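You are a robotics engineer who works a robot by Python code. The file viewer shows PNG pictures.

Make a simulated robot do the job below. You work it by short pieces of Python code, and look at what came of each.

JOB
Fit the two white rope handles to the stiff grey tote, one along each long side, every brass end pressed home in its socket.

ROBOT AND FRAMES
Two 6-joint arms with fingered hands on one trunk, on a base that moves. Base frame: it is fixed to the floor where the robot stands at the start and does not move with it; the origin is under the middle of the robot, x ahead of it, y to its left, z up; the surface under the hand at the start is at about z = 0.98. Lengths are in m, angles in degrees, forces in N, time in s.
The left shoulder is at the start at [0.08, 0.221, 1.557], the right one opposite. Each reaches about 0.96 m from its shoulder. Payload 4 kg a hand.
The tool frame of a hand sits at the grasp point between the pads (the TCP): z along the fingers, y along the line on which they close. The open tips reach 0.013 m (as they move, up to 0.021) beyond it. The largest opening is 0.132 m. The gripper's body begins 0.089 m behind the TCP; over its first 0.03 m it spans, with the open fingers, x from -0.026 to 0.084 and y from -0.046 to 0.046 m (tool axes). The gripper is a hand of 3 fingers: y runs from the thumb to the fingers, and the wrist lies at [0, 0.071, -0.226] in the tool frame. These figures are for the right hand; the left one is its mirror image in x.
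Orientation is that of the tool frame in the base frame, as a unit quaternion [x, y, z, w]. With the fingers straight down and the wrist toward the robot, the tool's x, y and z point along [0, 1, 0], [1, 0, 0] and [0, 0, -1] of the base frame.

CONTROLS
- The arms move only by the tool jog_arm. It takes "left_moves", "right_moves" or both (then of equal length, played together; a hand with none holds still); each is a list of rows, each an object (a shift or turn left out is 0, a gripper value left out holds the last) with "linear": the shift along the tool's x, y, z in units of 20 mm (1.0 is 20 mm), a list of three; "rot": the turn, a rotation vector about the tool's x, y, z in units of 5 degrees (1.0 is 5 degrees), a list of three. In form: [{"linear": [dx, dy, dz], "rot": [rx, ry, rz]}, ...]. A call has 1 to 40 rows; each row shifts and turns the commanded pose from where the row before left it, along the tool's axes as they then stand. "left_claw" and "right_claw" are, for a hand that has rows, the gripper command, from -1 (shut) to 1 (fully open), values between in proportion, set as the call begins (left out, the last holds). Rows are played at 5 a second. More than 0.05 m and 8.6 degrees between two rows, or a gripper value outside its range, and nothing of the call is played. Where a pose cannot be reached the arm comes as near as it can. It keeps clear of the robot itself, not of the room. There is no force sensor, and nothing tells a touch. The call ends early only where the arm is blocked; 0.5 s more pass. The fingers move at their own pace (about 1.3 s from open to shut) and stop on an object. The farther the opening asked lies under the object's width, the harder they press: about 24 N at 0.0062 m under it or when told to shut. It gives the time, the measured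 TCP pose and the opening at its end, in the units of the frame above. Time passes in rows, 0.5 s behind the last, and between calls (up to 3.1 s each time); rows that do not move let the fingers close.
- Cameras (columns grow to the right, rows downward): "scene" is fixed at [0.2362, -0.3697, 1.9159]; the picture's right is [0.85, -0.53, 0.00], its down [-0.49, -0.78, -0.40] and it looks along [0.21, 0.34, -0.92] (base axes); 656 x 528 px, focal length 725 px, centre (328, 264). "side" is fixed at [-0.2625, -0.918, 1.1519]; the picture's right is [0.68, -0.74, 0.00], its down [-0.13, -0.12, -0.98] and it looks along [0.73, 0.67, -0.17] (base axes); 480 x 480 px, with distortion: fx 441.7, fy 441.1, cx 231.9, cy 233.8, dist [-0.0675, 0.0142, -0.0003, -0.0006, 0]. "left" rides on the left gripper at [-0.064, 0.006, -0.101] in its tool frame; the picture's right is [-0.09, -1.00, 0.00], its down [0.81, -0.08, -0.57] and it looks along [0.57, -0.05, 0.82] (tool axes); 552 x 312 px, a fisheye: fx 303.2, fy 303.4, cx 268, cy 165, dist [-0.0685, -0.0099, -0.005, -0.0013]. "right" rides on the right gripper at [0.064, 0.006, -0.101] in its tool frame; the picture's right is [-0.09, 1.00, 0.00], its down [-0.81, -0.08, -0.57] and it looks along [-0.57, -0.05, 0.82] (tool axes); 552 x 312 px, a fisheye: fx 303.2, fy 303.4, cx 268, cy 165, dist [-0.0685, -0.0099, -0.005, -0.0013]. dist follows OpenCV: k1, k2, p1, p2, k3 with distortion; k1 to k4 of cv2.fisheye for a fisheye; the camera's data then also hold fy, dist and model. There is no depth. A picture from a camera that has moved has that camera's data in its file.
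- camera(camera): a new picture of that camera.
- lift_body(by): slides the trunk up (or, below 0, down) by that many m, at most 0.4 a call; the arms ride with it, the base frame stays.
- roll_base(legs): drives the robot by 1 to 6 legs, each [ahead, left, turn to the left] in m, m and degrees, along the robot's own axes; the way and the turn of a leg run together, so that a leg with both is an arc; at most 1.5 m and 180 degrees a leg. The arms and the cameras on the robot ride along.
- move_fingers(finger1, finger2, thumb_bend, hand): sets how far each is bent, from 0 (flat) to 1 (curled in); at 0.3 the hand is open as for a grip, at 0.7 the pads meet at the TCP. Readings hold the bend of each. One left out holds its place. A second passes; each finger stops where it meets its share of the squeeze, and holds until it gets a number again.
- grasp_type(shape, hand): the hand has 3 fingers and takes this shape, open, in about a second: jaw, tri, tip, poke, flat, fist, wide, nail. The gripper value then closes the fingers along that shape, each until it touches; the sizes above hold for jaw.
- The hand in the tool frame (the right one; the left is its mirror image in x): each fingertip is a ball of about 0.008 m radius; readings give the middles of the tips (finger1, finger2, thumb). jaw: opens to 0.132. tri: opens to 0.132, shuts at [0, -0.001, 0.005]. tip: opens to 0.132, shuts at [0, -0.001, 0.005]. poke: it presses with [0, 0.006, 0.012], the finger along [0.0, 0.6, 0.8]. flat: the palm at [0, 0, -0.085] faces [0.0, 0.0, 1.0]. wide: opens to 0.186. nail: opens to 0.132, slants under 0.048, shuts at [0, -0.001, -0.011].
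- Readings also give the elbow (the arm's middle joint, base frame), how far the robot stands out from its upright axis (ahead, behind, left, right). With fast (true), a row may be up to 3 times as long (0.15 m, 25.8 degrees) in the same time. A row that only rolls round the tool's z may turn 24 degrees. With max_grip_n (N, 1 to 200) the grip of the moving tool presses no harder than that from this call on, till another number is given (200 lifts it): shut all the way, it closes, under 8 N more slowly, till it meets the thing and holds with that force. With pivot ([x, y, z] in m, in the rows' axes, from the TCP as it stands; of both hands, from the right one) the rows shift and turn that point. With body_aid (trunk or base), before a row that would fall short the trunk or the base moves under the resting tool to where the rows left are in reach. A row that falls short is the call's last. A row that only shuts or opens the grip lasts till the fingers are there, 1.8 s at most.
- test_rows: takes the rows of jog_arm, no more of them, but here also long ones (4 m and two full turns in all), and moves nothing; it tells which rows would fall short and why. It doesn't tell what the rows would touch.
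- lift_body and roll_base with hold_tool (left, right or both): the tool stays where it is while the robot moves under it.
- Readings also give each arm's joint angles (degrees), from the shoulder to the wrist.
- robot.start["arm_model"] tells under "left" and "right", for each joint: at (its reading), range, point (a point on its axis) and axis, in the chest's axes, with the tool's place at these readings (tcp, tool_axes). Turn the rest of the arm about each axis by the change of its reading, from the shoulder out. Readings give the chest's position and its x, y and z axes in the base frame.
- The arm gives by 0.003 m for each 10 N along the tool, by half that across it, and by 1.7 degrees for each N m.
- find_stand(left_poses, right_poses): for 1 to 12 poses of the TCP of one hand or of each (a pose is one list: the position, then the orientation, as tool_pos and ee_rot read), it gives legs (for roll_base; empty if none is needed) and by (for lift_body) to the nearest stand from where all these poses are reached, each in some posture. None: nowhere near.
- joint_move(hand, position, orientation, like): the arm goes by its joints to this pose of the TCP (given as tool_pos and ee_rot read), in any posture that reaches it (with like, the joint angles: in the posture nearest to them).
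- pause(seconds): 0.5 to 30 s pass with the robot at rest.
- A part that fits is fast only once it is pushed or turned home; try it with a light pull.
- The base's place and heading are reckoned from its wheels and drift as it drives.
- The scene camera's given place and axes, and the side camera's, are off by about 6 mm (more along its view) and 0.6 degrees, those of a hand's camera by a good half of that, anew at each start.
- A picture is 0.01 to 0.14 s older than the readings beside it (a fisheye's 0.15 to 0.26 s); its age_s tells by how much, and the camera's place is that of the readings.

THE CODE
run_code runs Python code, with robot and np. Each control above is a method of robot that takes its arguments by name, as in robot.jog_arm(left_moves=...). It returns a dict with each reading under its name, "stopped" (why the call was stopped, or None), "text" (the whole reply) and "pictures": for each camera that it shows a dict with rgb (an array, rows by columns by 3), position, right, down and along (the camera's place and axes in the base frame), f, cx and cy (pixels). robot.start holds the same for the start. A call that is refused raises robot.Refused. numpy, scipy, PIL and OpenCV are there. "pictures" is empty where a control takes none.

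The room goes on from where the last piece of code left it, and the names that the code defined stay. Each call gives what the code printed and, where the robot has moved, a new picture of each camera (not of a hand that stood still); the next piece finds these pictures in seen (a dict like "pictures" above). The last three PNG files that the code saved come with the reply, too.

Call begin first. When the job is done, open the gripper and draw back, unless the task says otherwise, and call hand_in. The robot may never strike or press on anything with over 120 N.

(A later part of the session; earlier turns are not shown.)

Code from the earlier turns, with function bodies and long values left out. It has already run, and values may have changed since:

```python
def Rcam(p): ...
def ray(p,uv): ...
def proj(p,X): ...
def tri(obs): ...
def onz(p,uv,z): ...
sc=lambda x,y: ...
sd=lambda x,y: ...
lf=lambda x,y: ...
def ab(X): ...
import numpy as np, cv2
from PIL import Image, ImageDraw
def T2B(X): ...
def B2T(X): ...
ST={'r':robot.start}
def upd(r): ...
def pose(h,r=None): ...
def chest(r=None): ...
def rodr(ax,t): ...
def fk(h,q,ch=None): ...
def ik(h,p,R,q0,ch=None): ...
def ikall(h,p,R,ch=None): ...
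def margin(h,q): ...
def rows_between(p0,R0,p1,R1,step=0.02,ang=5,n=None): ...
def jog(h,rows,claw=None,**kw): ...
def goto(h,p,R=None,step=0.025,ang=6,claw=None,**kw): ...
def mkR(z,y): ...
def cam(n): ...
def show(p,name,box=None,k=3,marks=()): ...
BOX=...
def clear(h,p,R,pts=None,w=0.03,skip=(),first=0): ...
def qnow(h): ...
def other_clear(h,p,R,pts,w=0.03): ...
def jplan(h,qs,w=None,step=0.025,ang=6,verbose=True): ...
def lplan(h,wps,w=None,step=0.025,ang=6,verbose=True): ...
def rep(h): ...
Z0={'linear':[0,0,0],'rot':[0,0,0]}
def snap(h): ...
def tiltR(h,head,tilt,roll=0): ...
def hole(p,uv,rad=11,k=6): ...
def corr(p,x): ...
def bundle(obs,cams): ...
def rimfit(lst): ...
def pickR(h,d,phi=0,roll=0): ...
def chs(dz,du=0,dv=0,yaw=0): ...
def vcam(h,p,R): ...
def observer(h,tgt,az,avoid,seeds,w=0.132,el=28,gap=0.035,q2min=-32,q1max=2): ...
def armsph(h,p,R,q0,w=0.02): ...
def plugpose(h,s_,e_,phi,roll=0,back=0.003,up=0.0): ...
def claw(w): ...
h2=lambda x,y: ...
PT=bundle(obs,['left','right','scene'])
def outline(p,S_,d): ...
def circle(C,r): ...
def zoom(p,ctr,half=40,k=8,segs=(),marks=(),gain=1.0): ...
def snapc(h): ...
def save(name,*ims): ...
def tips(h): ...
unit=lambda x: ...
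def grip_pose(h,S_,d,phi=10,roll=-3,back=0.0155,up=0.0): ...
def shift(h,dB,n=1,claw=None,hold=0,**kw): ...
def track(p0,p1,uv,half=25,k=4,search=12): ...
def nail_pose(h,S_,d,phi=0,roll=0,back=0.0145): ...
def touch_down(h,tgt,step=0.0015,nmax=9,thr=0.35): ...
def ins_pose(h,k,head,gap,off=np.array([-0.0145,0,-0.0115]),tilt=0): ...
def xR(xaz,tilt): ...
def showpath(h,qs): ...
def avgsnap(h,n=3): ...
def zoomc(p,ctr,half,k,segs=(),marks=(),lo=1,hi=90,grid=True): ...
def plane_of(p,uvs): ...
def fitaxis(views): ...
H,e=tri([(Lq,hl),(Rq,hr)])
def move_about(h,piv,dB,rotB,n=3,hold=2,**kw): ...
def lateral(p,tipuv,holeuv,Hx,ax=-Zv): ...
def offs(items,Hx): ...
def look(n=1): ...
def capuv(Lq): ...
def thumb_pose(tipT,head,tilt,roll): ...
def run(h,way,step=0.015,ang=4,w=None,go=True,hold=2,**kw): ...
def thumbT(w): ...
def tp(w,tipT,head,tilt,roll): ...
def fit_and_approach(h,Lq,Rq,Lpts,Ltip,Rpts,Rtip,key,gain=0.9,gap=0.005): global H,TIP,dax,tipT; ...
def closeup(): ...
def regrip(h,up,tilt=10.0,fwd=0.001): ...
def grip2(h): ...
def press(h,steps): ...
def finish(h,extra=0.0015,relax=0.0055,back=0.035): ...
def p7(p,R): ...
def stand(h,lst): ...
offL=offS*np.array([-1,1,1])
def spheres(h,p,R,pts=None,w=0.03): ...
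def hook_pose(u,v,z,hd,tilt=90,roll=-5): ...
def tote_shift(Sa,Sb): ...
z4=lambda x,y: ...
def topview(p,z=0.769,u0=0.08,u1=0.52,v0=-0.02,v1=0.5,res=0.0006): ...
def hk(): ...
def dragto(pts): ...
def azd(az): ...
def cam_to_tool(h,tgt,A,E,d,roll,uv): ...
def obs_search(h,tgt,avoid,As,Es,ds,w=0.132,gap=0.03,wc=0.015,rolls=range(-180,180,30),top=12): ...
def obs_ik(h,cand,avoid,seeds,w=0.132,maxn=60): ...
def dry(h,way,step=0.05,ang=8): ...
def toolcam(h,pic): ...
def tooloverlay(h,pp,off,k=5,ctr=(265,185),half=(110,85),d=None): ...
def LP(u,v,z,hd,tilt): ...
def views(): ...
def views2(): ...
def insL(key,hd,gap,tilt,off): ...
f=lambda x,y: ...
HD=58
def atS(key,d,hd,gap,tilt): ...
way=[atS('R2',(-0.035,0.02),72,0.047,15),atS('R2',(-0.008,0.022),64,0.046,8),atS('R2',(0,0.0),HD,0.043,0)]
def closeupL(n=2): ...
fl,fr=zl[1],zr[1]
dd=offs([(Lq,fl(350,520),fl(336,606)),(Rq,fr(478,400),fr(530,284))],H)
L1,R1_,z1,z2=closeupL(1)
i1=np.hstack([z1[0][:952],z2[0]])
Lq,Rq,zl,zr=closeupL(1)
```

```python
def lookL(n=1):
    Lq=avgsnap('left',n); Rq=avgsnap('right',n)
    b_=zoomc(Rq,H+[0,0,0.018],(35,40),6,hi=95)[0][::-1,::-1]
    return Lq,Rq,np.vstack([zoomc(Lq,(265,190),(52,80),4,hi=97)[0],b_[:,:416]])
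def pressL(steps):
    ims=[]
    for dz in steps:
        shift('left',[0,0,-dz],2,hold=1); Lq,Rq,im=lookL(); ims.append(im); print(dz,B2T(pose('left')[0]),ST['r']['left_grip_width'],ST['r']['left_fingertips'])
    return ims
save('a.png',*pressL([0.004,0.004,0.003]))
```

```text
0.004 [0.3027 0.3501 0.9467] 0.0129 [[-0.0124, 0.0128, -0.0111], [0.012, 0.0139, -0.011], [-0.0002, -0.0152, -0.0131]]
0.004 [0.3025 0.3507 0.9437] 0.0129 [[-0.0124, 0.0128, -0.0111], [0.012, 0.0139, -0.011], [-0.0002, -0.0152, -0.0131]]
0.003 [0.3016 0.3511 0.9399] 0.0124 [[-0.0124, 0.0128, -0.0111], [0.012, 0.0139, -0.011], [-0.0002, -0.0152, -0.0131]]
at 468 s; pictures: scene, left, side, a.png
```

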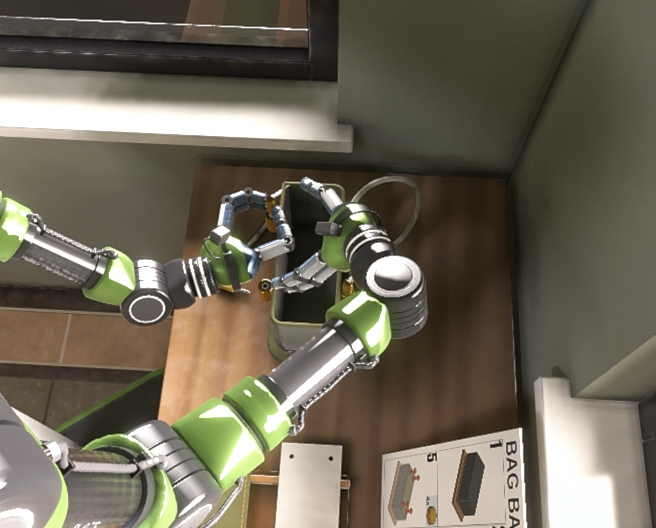

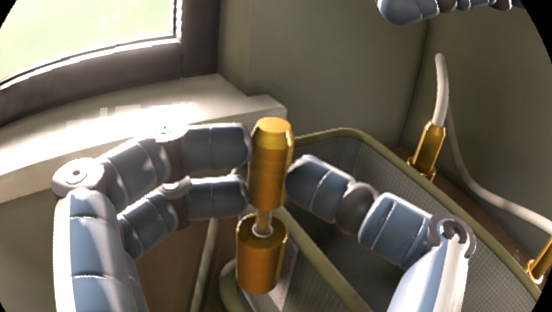

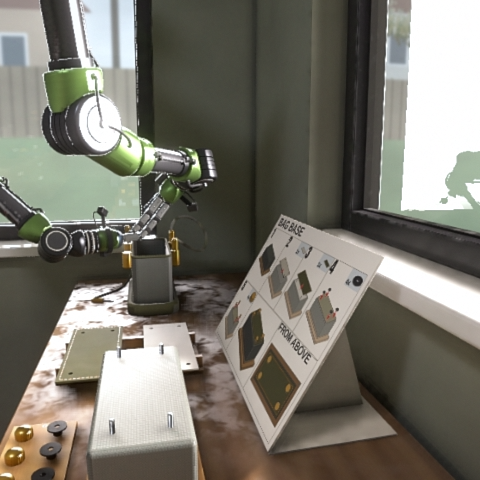

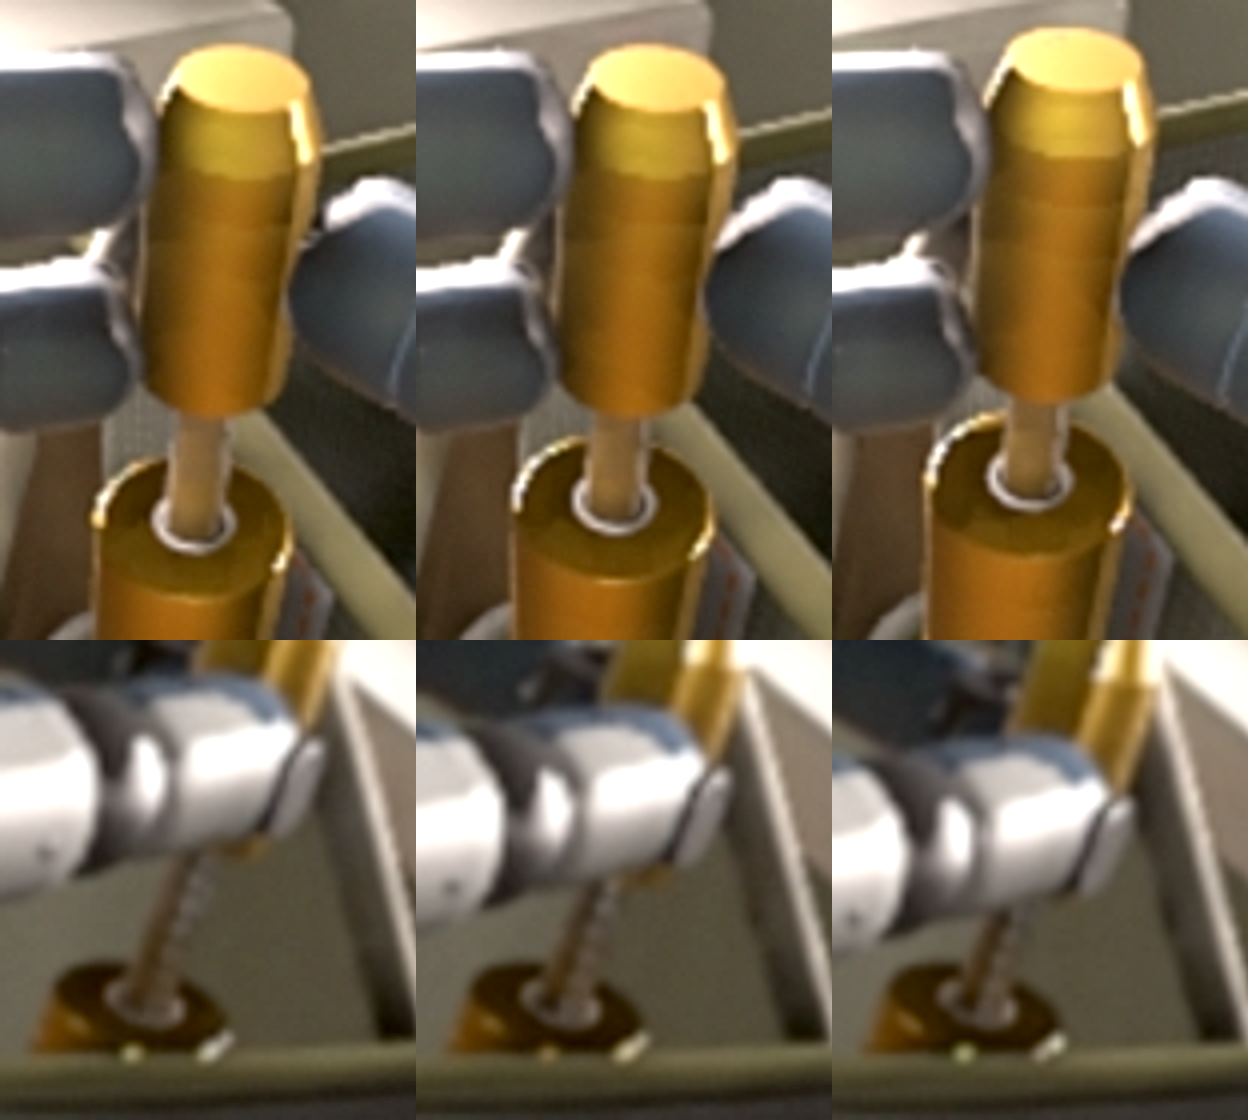

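```python
regrip('left',0.0068,10,0.0015)
Lq,Rq,im=lookL(2); save('a.png',im,tooloverlay('left',Lq,[0.018,0,-0.012],k=5,half=(70,100),ctr=(265,185))[0])
```

```text
0.0213
left T [0.3046 0.3513 0.9437] z [ 0.523  0.835 -0.174] y [-0.847  0.532  0.008] q [-42.5, -17.8, 0.0, 73.1, 48.8, 36.3, 57.3] w 0.0213 t 470.8
  ! left joints allow a turn about the tool's z of: [10.0, -120.0]
at 471 s; pictures: scene, left, side, a.png
```

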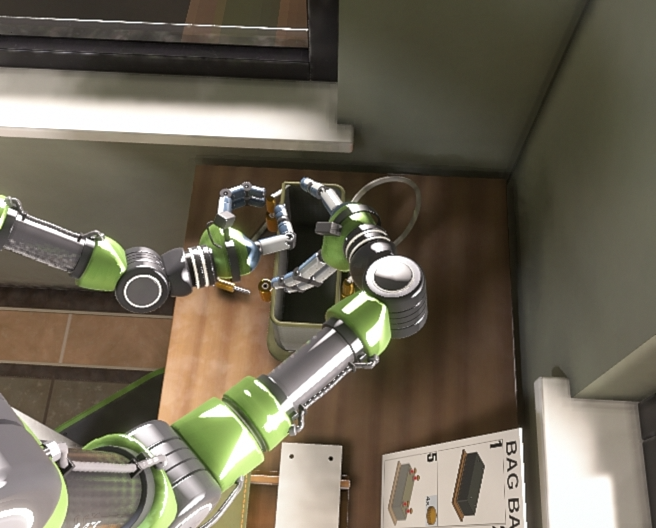

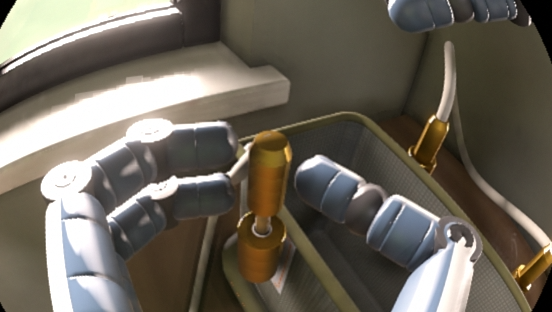

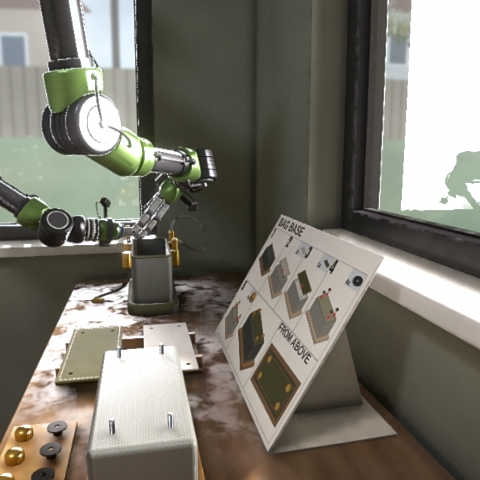

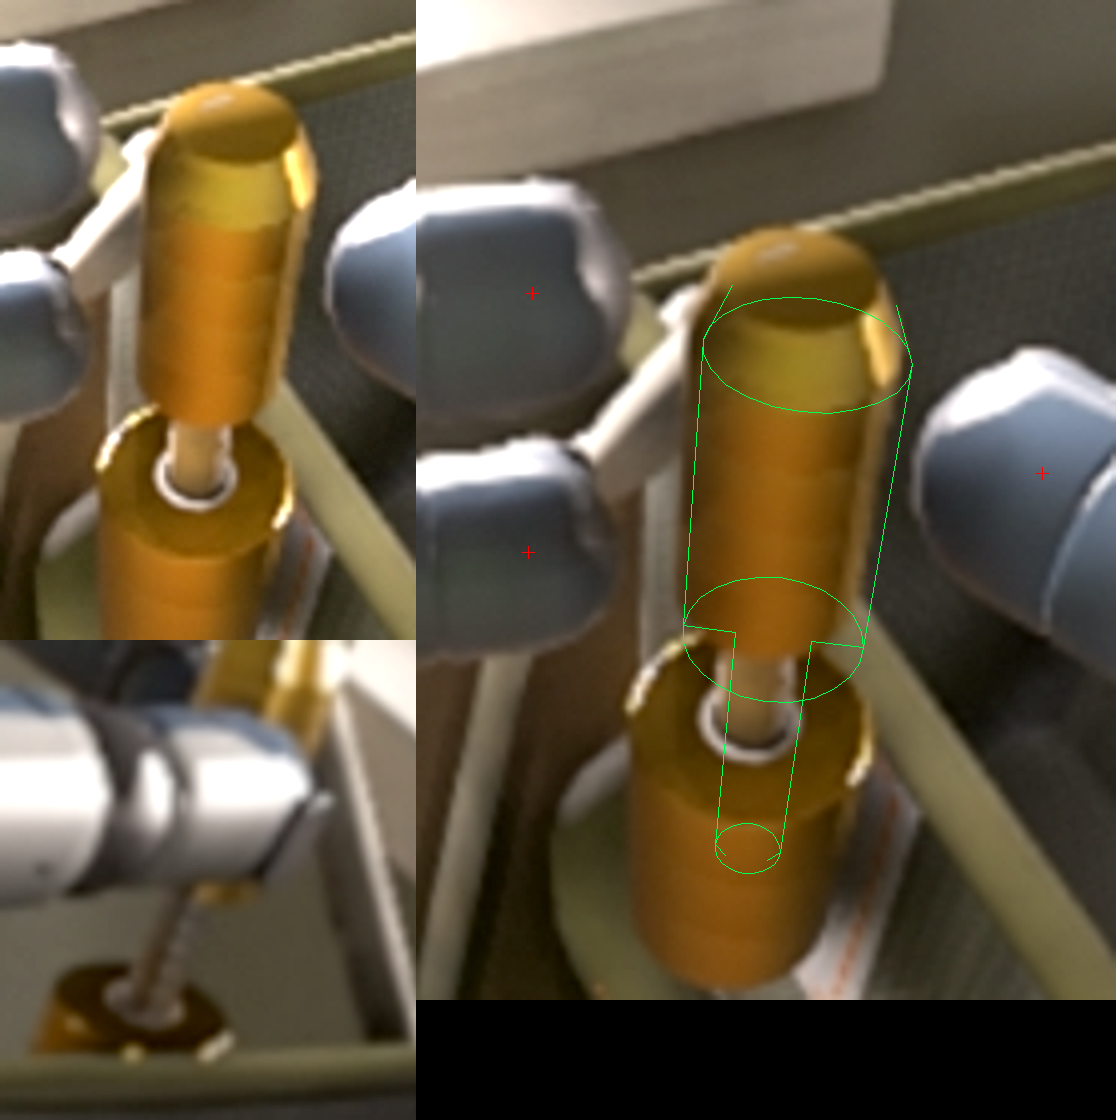

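```python
grip2('left'); Lq,Rq,im0=lookL()
save('a.png',im0,*pressL([0.005,0.005,0.004]))
```

```text
0.0113 [[-0.0118, 0.0127, -0.0112], [0.0121, 0.0131, -0.0111], [-0.0002, -0.0149, -0.0126]]
0.0107 [[-0.0118, 0.0127, -0.0112], [0.012, 0.0119, -0.0115], [0.0003, -0.0133, -0.0135]]
0.005 [0.304  0.3512 0.9391] 0.0108 [[-0.0118, 0.0127, -0.0112], [0.012, 0.0119, -0.0115], [0.0003, -0.0133, -0.0135]]
0.005 [0.3038 0.352  0.9353] 0.0108 [[-0.0118, 0.0127, -0.0112], [0.012, 0.0119, -0.0115], [0.0001, -0.0133, -0.0139]]
0.004 [0.3039 0.3511 0.9337] 0.011 [[-0.0118, 0.0127, -0.0112], [0.012, 0.0119, -0.0115], [0.0001, -0.0133, -0.0139]]
at 476 s; pictures: scene, left, side, a.png
```

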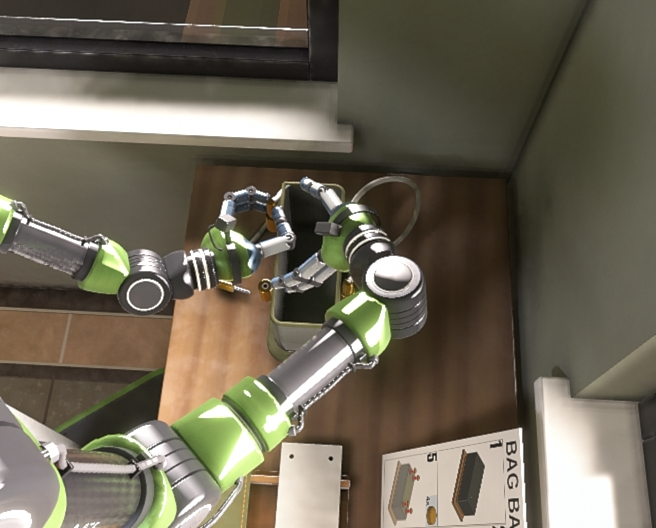

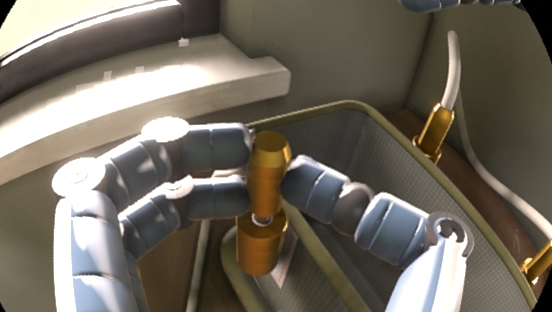

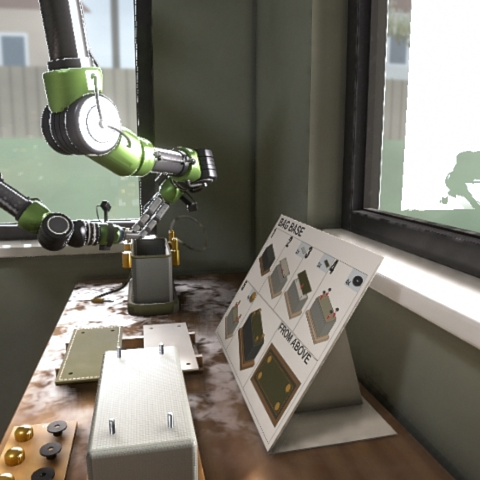

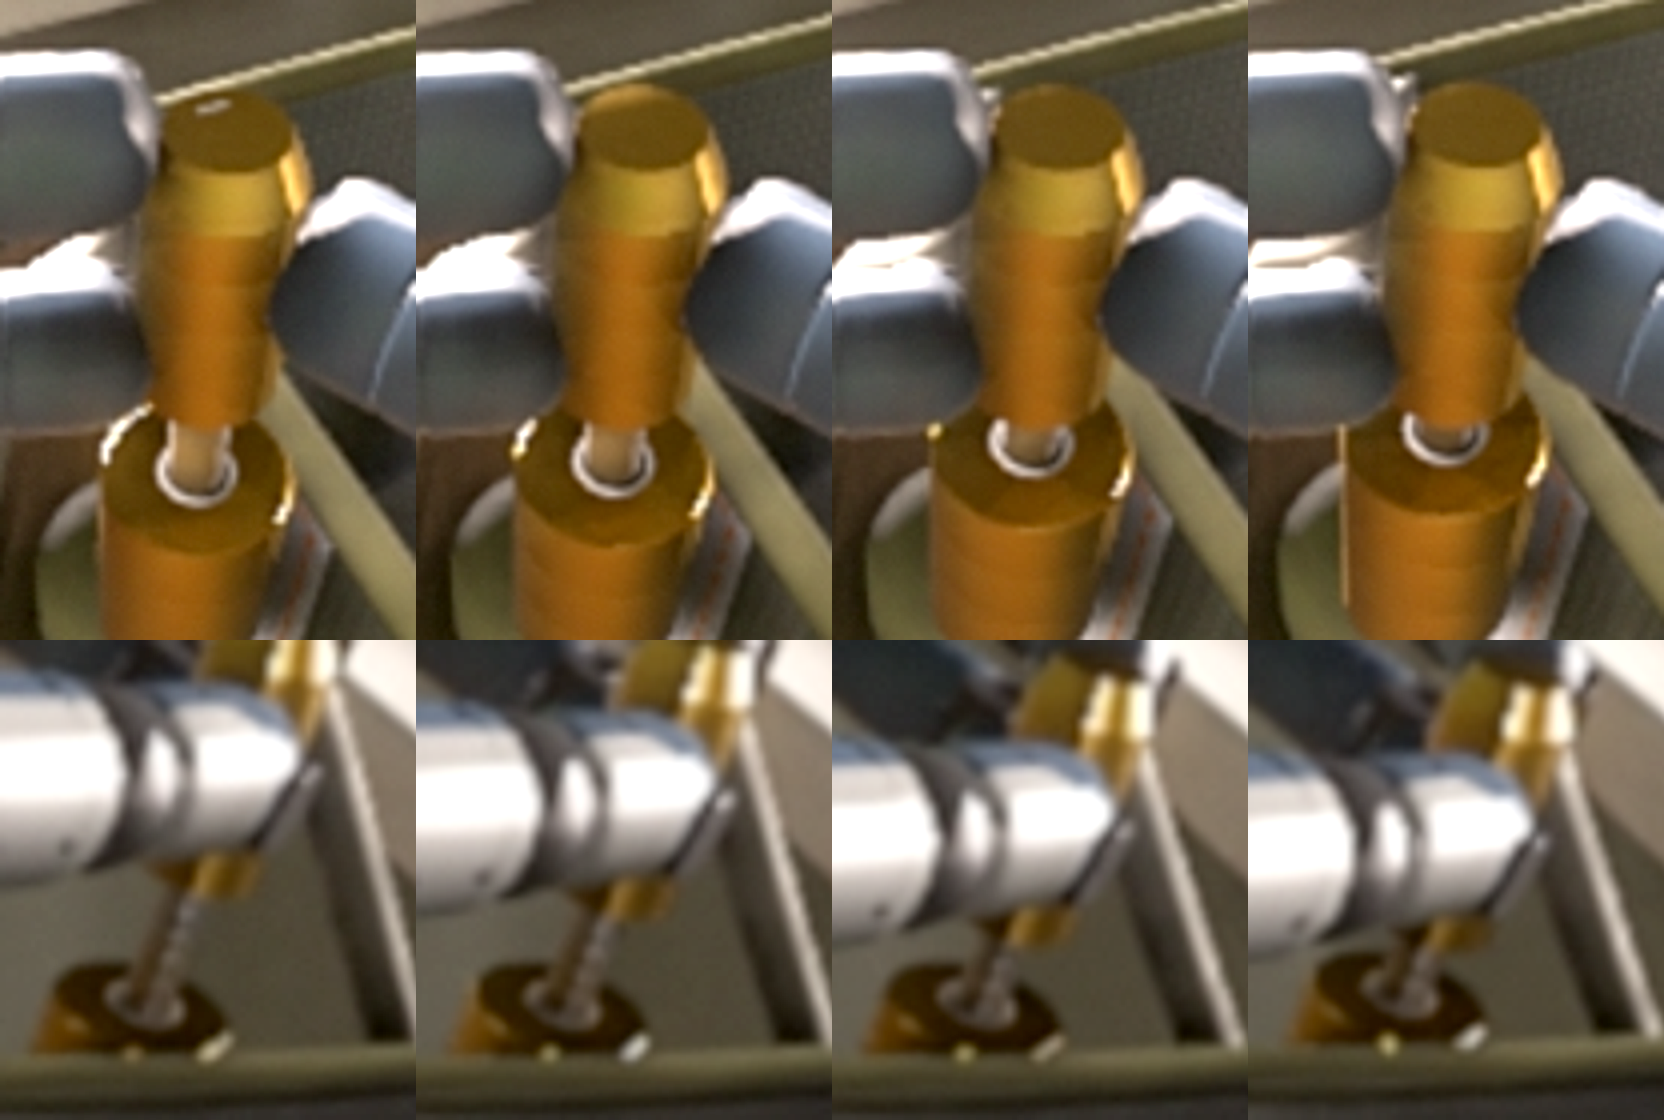

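```python
save('a.png',*pressL([0.004,0.003,0.003]))
```

```text
0.004 [0.3038 0.3518 0.929 ] 0.011 [[-0.0118, 0.0127, -0.0112], [0.012, 0.0119, -0.0115], [0.0001, -0.0133, -0.0139]]
0.003 [0.3037 0.3515 0.9263] 0.011 [[-0.0118, 0.0127, -0.0112], [0.012, 0.0119, -0.0115], [0.0001, -0.0133, -0.0139]]
0.003 [0.3027 0.3516 0.9252] 0.011 [[-0.0118, 0.0127, -0.0112], [0.0123, 0.0133, -0.0111], [0.0001, -0.0133, -0.0139]]
at 478 s; pictures: scene, left, side, a.png
```

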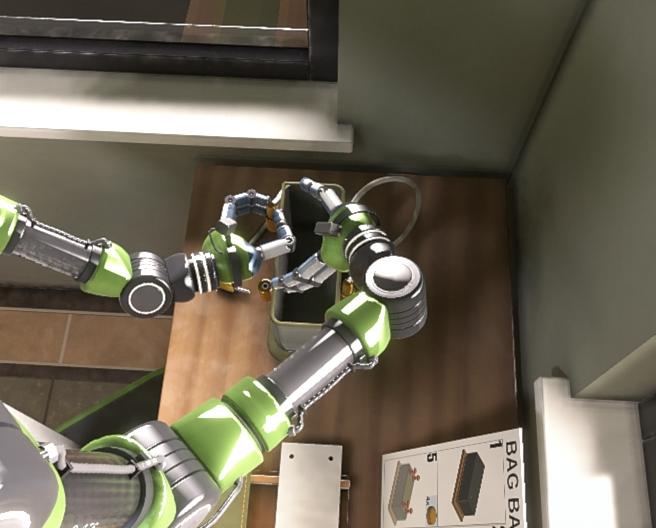

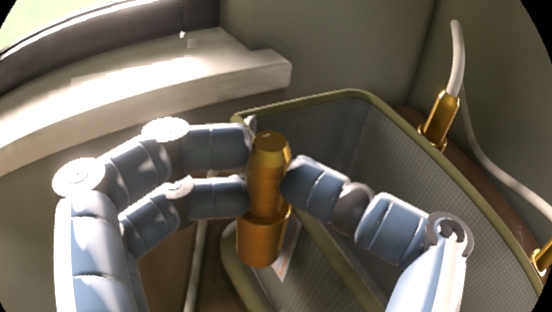

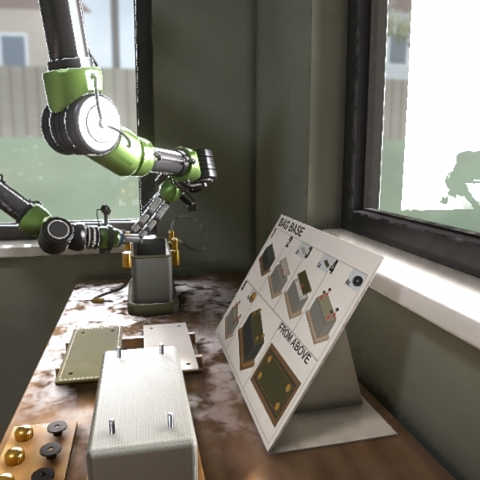

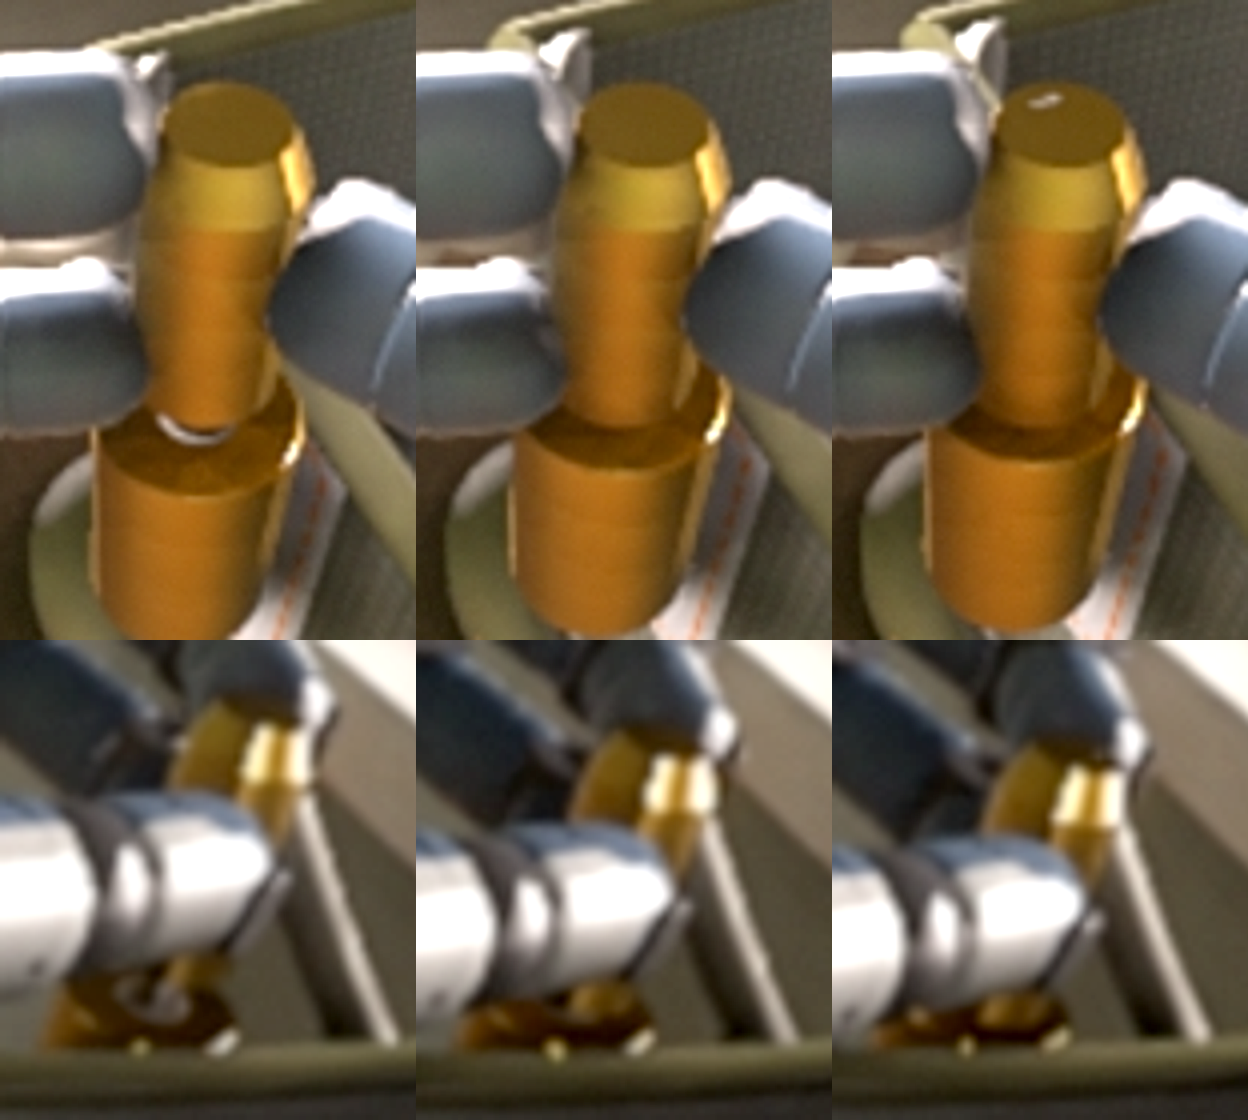

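```python
def finishL(extra=0.002,relax=0.0065):
    La,Ra,_=lookL(2); cap=proj(Ra,H+[0,0,0.029]); so=(258,228)
    shift('left',[0,0,-extra],2,hold=1); Lq,Rq,im1=lookL(2); print('press',B2T(pose('left')[0]),track(Ra,Rq,cap,half=7,k=6,search=6),track(La,Lq,so,half=12,k=6,search=6))
    shift('left',[0,0,relax],3,hold=1); Lq,Rq,im2=lookL(2); print('relax',B2T(pose('left')[0]),track(Ra,Rq,cap,half=7,k=6,search=6),track(La,Lq,so,half=12,k=6,search=6))
    r=jog('left',[Z0]*3,claw=-1,max_grip_n=2)
    shift('left',[0,0,0.006],3,hold=1); Lq,Rq,im3=lookL(2); print('pull',B2T(pose('left')[0]),track(Ra,Rq,cap,half=7,k=6,search=6),ST['r']['left_grip_width'])
    r=jog('left',[Z0]*4,claw=claw(0.032),max_grip_n=10); Lq,Rq,im4=lookL(2)
    save('b.png',im1,im2,im3,im4)
finishL()
p,R=pose('left'); shift('left',-0.03*R[:,2]+np.array([0,0,0.012]),4,hold=3); rep('left')
Lq=avgsnap('left',2); Rq=avgsnap('right',3)
save('a.png',zoomc(Rq,H+[0,0,0.012],(30,36),12,hi=97)[0][::-1,::-1],zoomc(Lq,H+[0,0,0.005],(45,54),8,hi=97)[0])
```

```text
press [0.3028 0.3515 0.9251] (array([-0.5   , -0.3333]), 0.982) (array([-0.1667, -0.3333]), 0.992)
relax [0.3024 0.3517 0.9254] (array([0.6667, 0.8333]), 0.98) (array([0.6667, 0.    ]), 0.997)
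pull [0.3033 0.3503 0.9296] (array([-0.8333,  0.3333]), 0.951) 0.0109
left T [0.2883 0.3262 0.9458] z [ 0.521  0.835 -0.174] y [-0.847  0.531  0.009] q [-51.3, -19.4, 0.0, 74.9, 59.3, 42.1, 50.4] w 0.0315 t 485.3
  ! left joints allow a turn about the tool's z of: [190.0, -110.0]
at 485 s; pictures: scene, left, side, b.png, a.png
```

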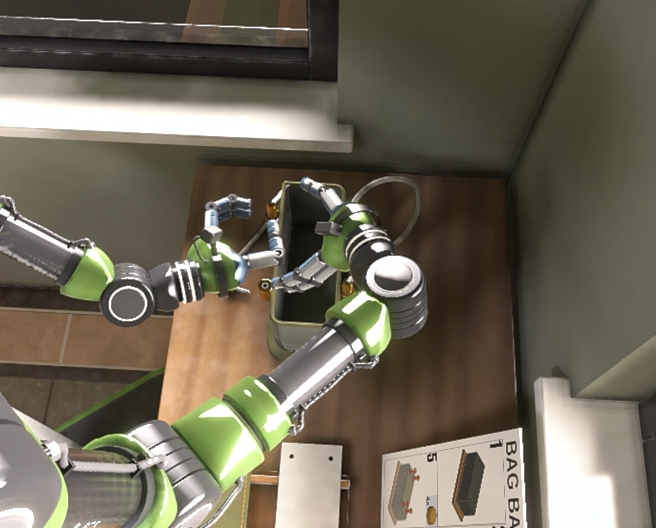

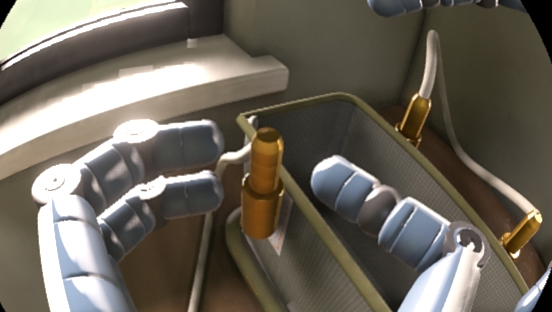

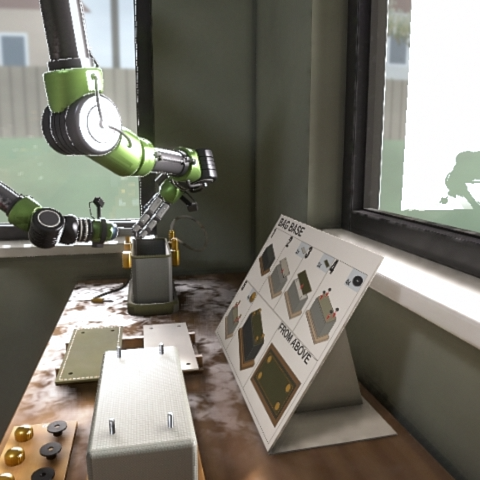

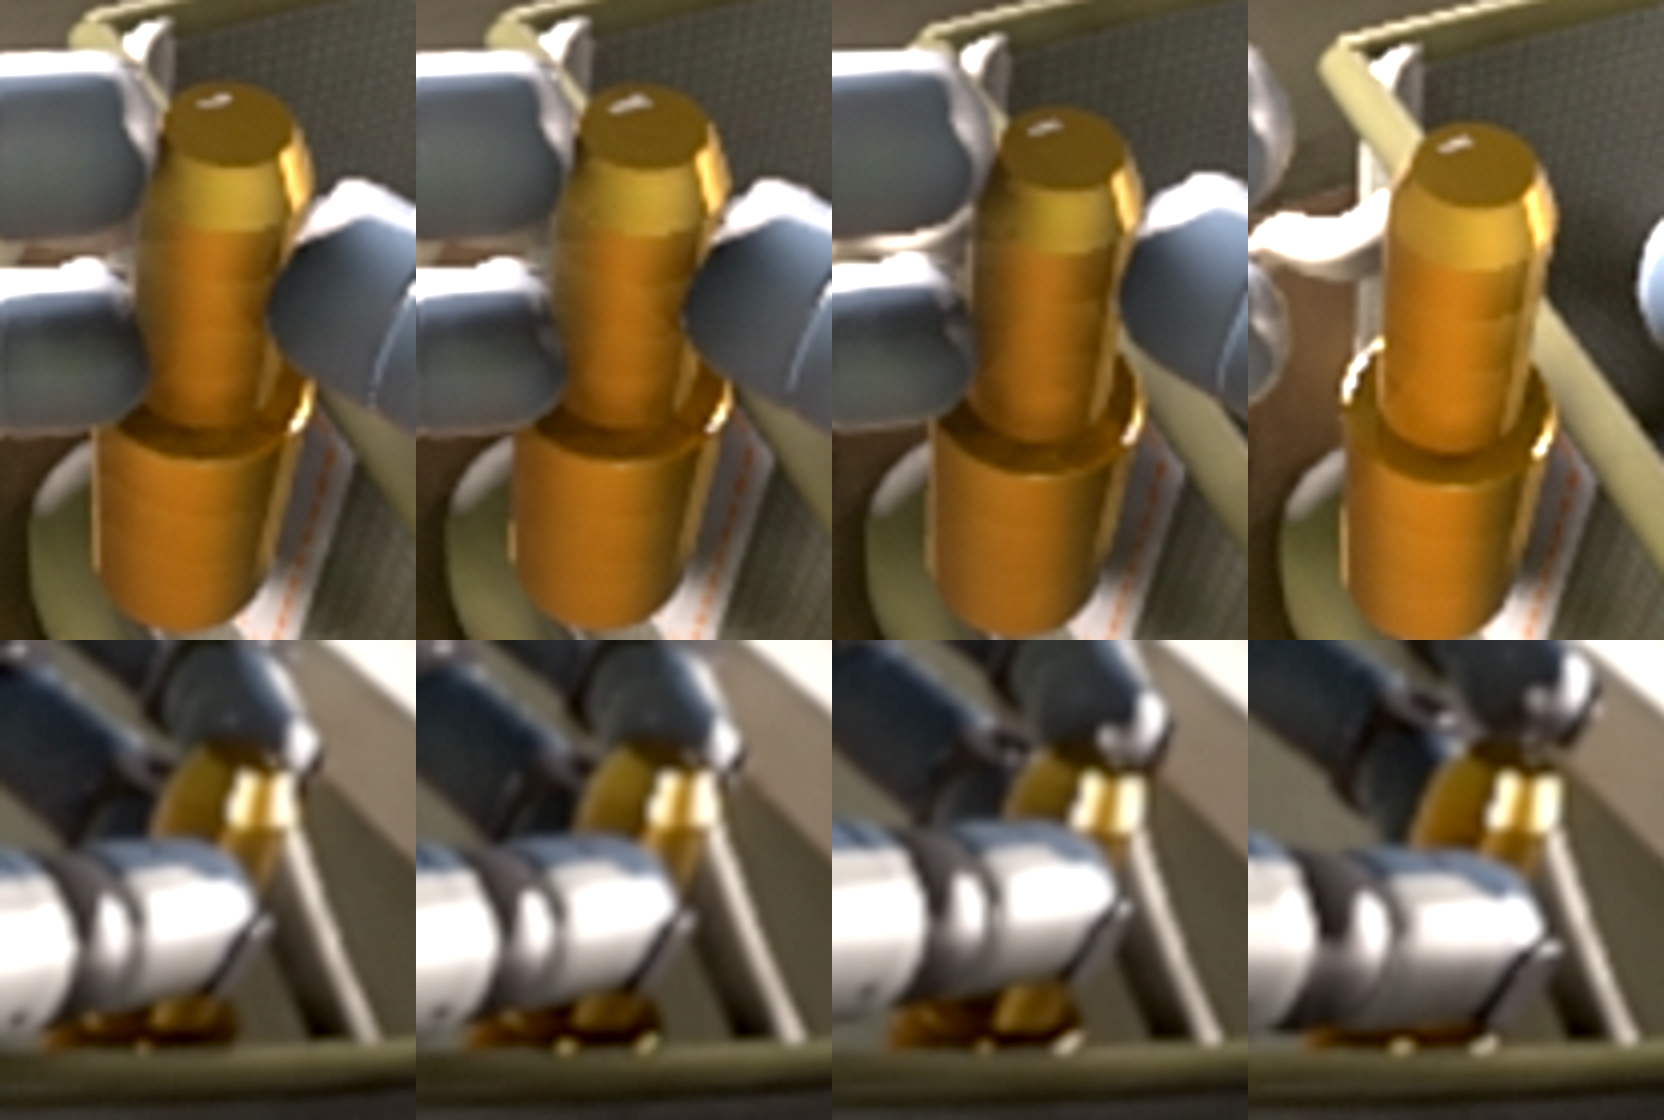

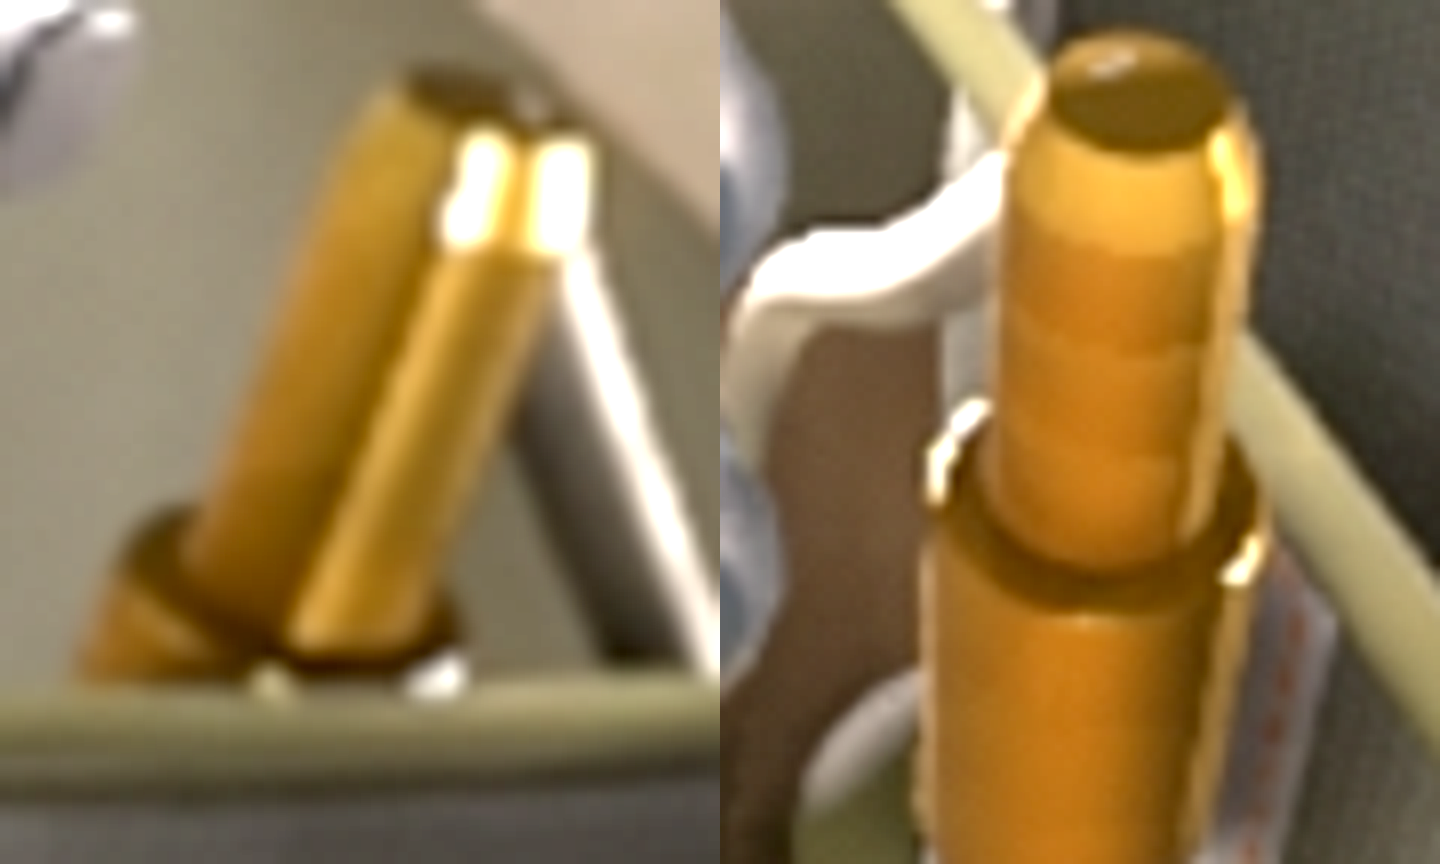

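```python
way=[LP(0.26,0.295,0.975,65,18),LP(0.21,0.26,0.99,110,55),LP(0.17,0.25,0.97,155,88)]
if run('left',way,step=0.02,ang=6,hold=3):
    Lq=avgsnap('left',2); Sc=avgsnap('scene',2)
    save('a.png',np.array(Image.fromarray(Lq['rgb']).resize((1104,624),Image.BICUBIC))); save('b.png',views2())
```

```text
rows 23 ikerr 0.0 maxdq 11.8 margin 23.6 clear (0.0372, 'tote', 9) at 0 other 0.016 qend [-46. -26.   0. 117. 140.  85.  79.]
left T [0.1696 0.2503 0.9717] z [-0.031  0.016 -0.999] y [-0.425 -0.905 -0.001] q [-46.4, -27.2, 0.0, 118.5, 140.4, 84.8, 78.6] w 0.0315 t 490.7
  ! left joints allow a turn about the tool's z of: [40.0, -40.0]
at 491 s; pictures: scene, left, side, a.png, b.png
```

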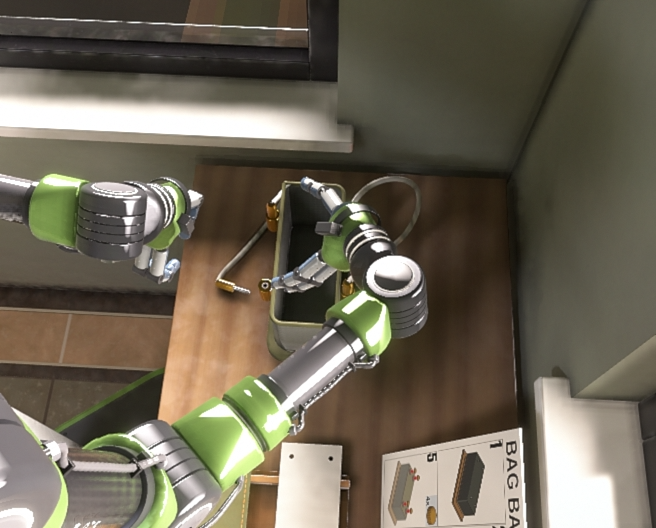

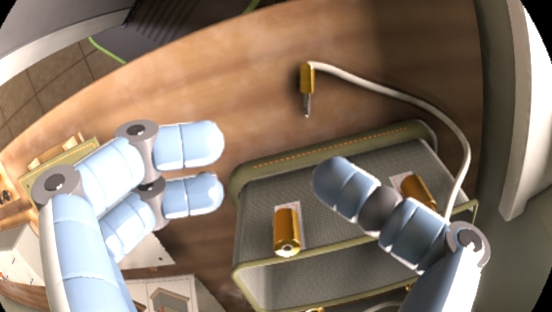

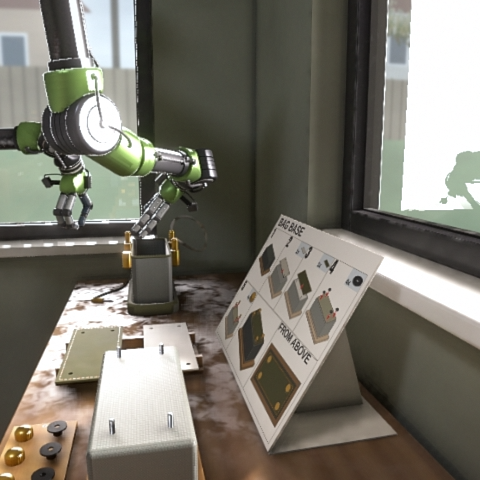

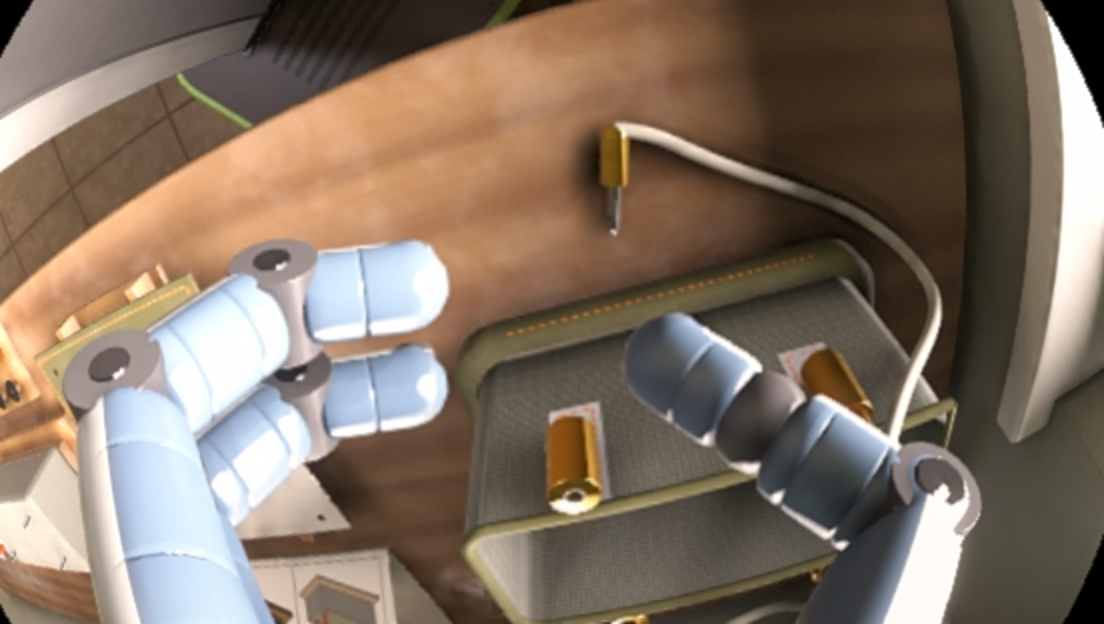

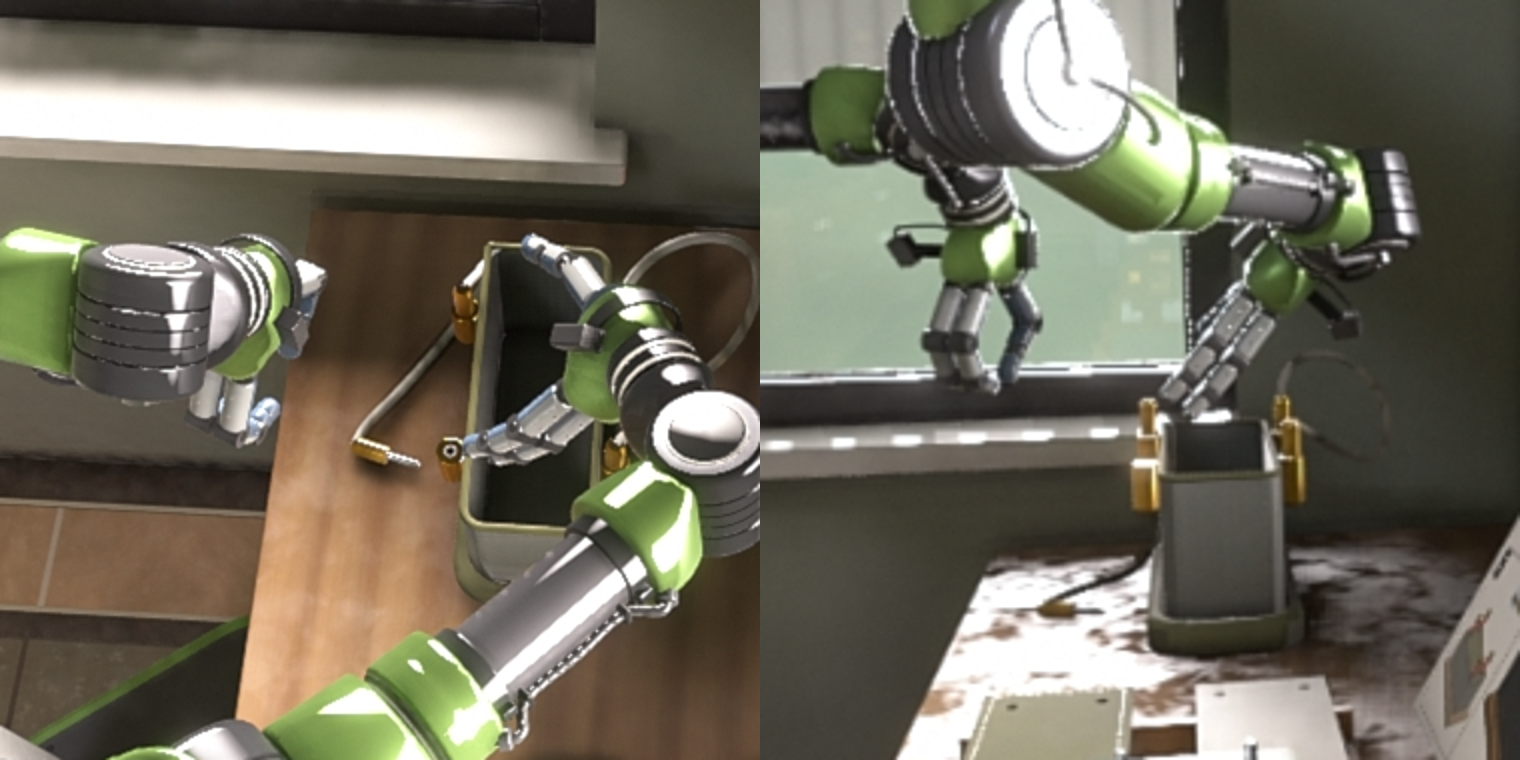

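```python
f=lambda x,y:(x/2-0.25,y/2-0.25)
XN=[onz(Lq,f(*q),0.769) for q in [(615,128),(614,184),(613,231)]]; SgN=XN[1]; dN=unit(XN[2]-XN[0]); print(np.round([B2T(x) for x in XN],4),np.degrees(np.arctan2(*B2T(dN)[1::-1]))%360)
BOX['plugR2']=([0.29,0.335,0.9],[0.306,0.36,0.945])
pP,RP=nail_pose('left',SgN,dN); qP,e=ik('left',pP,RP,qnow('left'))
path=[(pP,RP),(pP+T2B([-0.008,0,0.07]),RP),LP(0.205,0.27,0.925,120,62),LP(0.235,0.255,0.97,85,28),atS('R1',(-0.025,0.025),70,0.047,14),atS('R1',(-0.005,0.022),63,0.046,7),atS('R1',(0,0),58,0.043,0),atS('R1',(0,0),58,0.014,0),insL('R1',58,0.0,10,offL*[1.3,1,1])]
av=[]; q=qP
for p_,R_ in path:
    q,e=ik('left',p_,R_,q); av.append(spheres('left',p_,R_,fk('left',q)[2],0.02)); print(q.round(0),round(e,1),clear('left',p_,R_,fk('left',q)[2],w=0.014,skip=('table','sR1')))
for A,E in ((143,26),(150,22),(155,22)):
    pO,RO=cam_to_tool('right',PT['R1']+[0,0,0.01],A,E,0.215,150,(205,60)); qO,e=ik('right',pO,RO,qnow('right'))
    C,r1=spheres('right',pO,RO,fk('right',qO)[2],0.132); print(A,E,qO.round(0),clear('right',pO,RO,fk('right',qO)[2],0.132),[float(round((np.linalg.norm(C[:,None]-D[None],axis=2)-r1[:,None]-r2[None]).min(),3)) for D,r2 in av])
```

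```text
[[0.1934 0.2868 0.769 ]
 [0.223  0.2769 0.769 ]
 [0.2492 0.2683 0.769 ]] 341.70000918312115
[-37.  -9.   0.  65. 131.  56. 103.] 0.0 (0.0503, 'tray', 10)
[-37. -17.   0.  86. 137.  65.  93.] 0.0 (0.0578, 'sR2', 10)
[-52. -16.   0.  98. 132.  76.  48.] 0.0 (0.0517, 'plugR2', 10)
[-73. -14.   0.  88. 108.  76.  31.] 0.0 (0.0661, 'tote', 9)
[-72. -14.   0.  78.  90.  65.  33.] 0.0 (0.0506, 'tote', 9)
[-70. -12.   0.  71.  78.  62.  37.] 0.0 (0.0462, 'tote', 0)
[-74.  -9.   0.  62.  70.  65.  41.] 0.0 (0.0407, 'tote', 0)
[-74.  -4.   0.  50.  67.  68.  49.] 0.0 (0.013, 'tote', 10)
[-72.  -8.   0.  61.  75.  59.  46.] 0.0 (0.0066, 'tote', 9)
143 26 [  6.  -9.   0.  92.  71. -83. 129.] (0.0765, 'plugW1', 9) [0.096, 0.109, 0.069, 0.043, 0.031, 0.03, 0.037, 0.044, 0.043]
150 22 [  7.  -2.   0.  82.  73. -90. 126.] (0.0565, 'sign4', 18) [0.101, 0.115, 0.074, 0.048, 0.035, 0.032, 0.042, 0.055, 0.054]
155 22 [  6.   1.   0.  78.  73. -93. 124.] (0.0475, 'sign4', 18) [0.101, 0.115, 0.073, 0.049, 0.038, 0.032, 0.045, 0.06, 0.062]
at 491 s; pictures: none, as the robot has not moved
```

```python
pO,RO=cam_to_tool('right',PT['R1']+[0,0,0.01],152,24,0.212,150,(205,60))
p,R=pose('right')
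if run('right',[(p+T2B([0.01,-0.02,0.03]),R),(pO+T2B([0.005,0.01,0.03]),RO),(pO,RO)],step=0.02,hold=2):
    r=jog('left',[Z0]*3,claw=claw(0.024),max_grip_n=20); print(r['left_grip_width'])
    run('left',[(pP+T2B([-0.015,-0.008,0.12]),RP),(pP+T2B([0,0,0.025]),RP)],step=0.02,hold=3)
    Lq=avgsnap('left',2); Rq=avgsnap('right',2)
    save('a.png',zoomc(Lq,(275,160),(120,85),5,outline(Lq,SgN,dN),hi=98)[0],zoomc(Rq,(215,85),(50,70),6,[circle(PT['R1'],0.0033)],hi=97)[0])
```

```text
rows 9 ikerr 0.0 maxdq 3.7 margin 24.6 clear (0.0469, 'plugW2', 9) at 0 other 0.14 qend [  5.  -2.   0.  83.  72. -90. 126.]
right T [0.3467 0.1559 0.9797] z [-0.693  0.274 -0.667] y [-0.07  -0.946 -0.316] q [4.9, -2.6, 0.0, 83.2, 71.9, -89.4, 125.5] w 0.1311 t 493.0
  ! right joints allow a turn about the tool's z of: [40.0, -40.0]
0.0233
rows 11 ikerr 0.0 maxdq 5.6 margin 23.7 clear (0.025, 'table', 0) at 10 other 0.091 qend [-37. -12.   0.  73. 134.  59.  99.]
left T [0.2093 0.2822 0.7821] z [-0.002  0.002 -1.   ] y [-0.315 -0.949 -0.001] q [-36.5, -12.3, 0.0, 74.1, 133.8, 59.4, 98.5] w 0.0236 t 496.8
  ! left joints allow a turn about the tool's z of: [40.0, -80.0]
at 497 s; pictures: scene, right, left, side, a.png
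```

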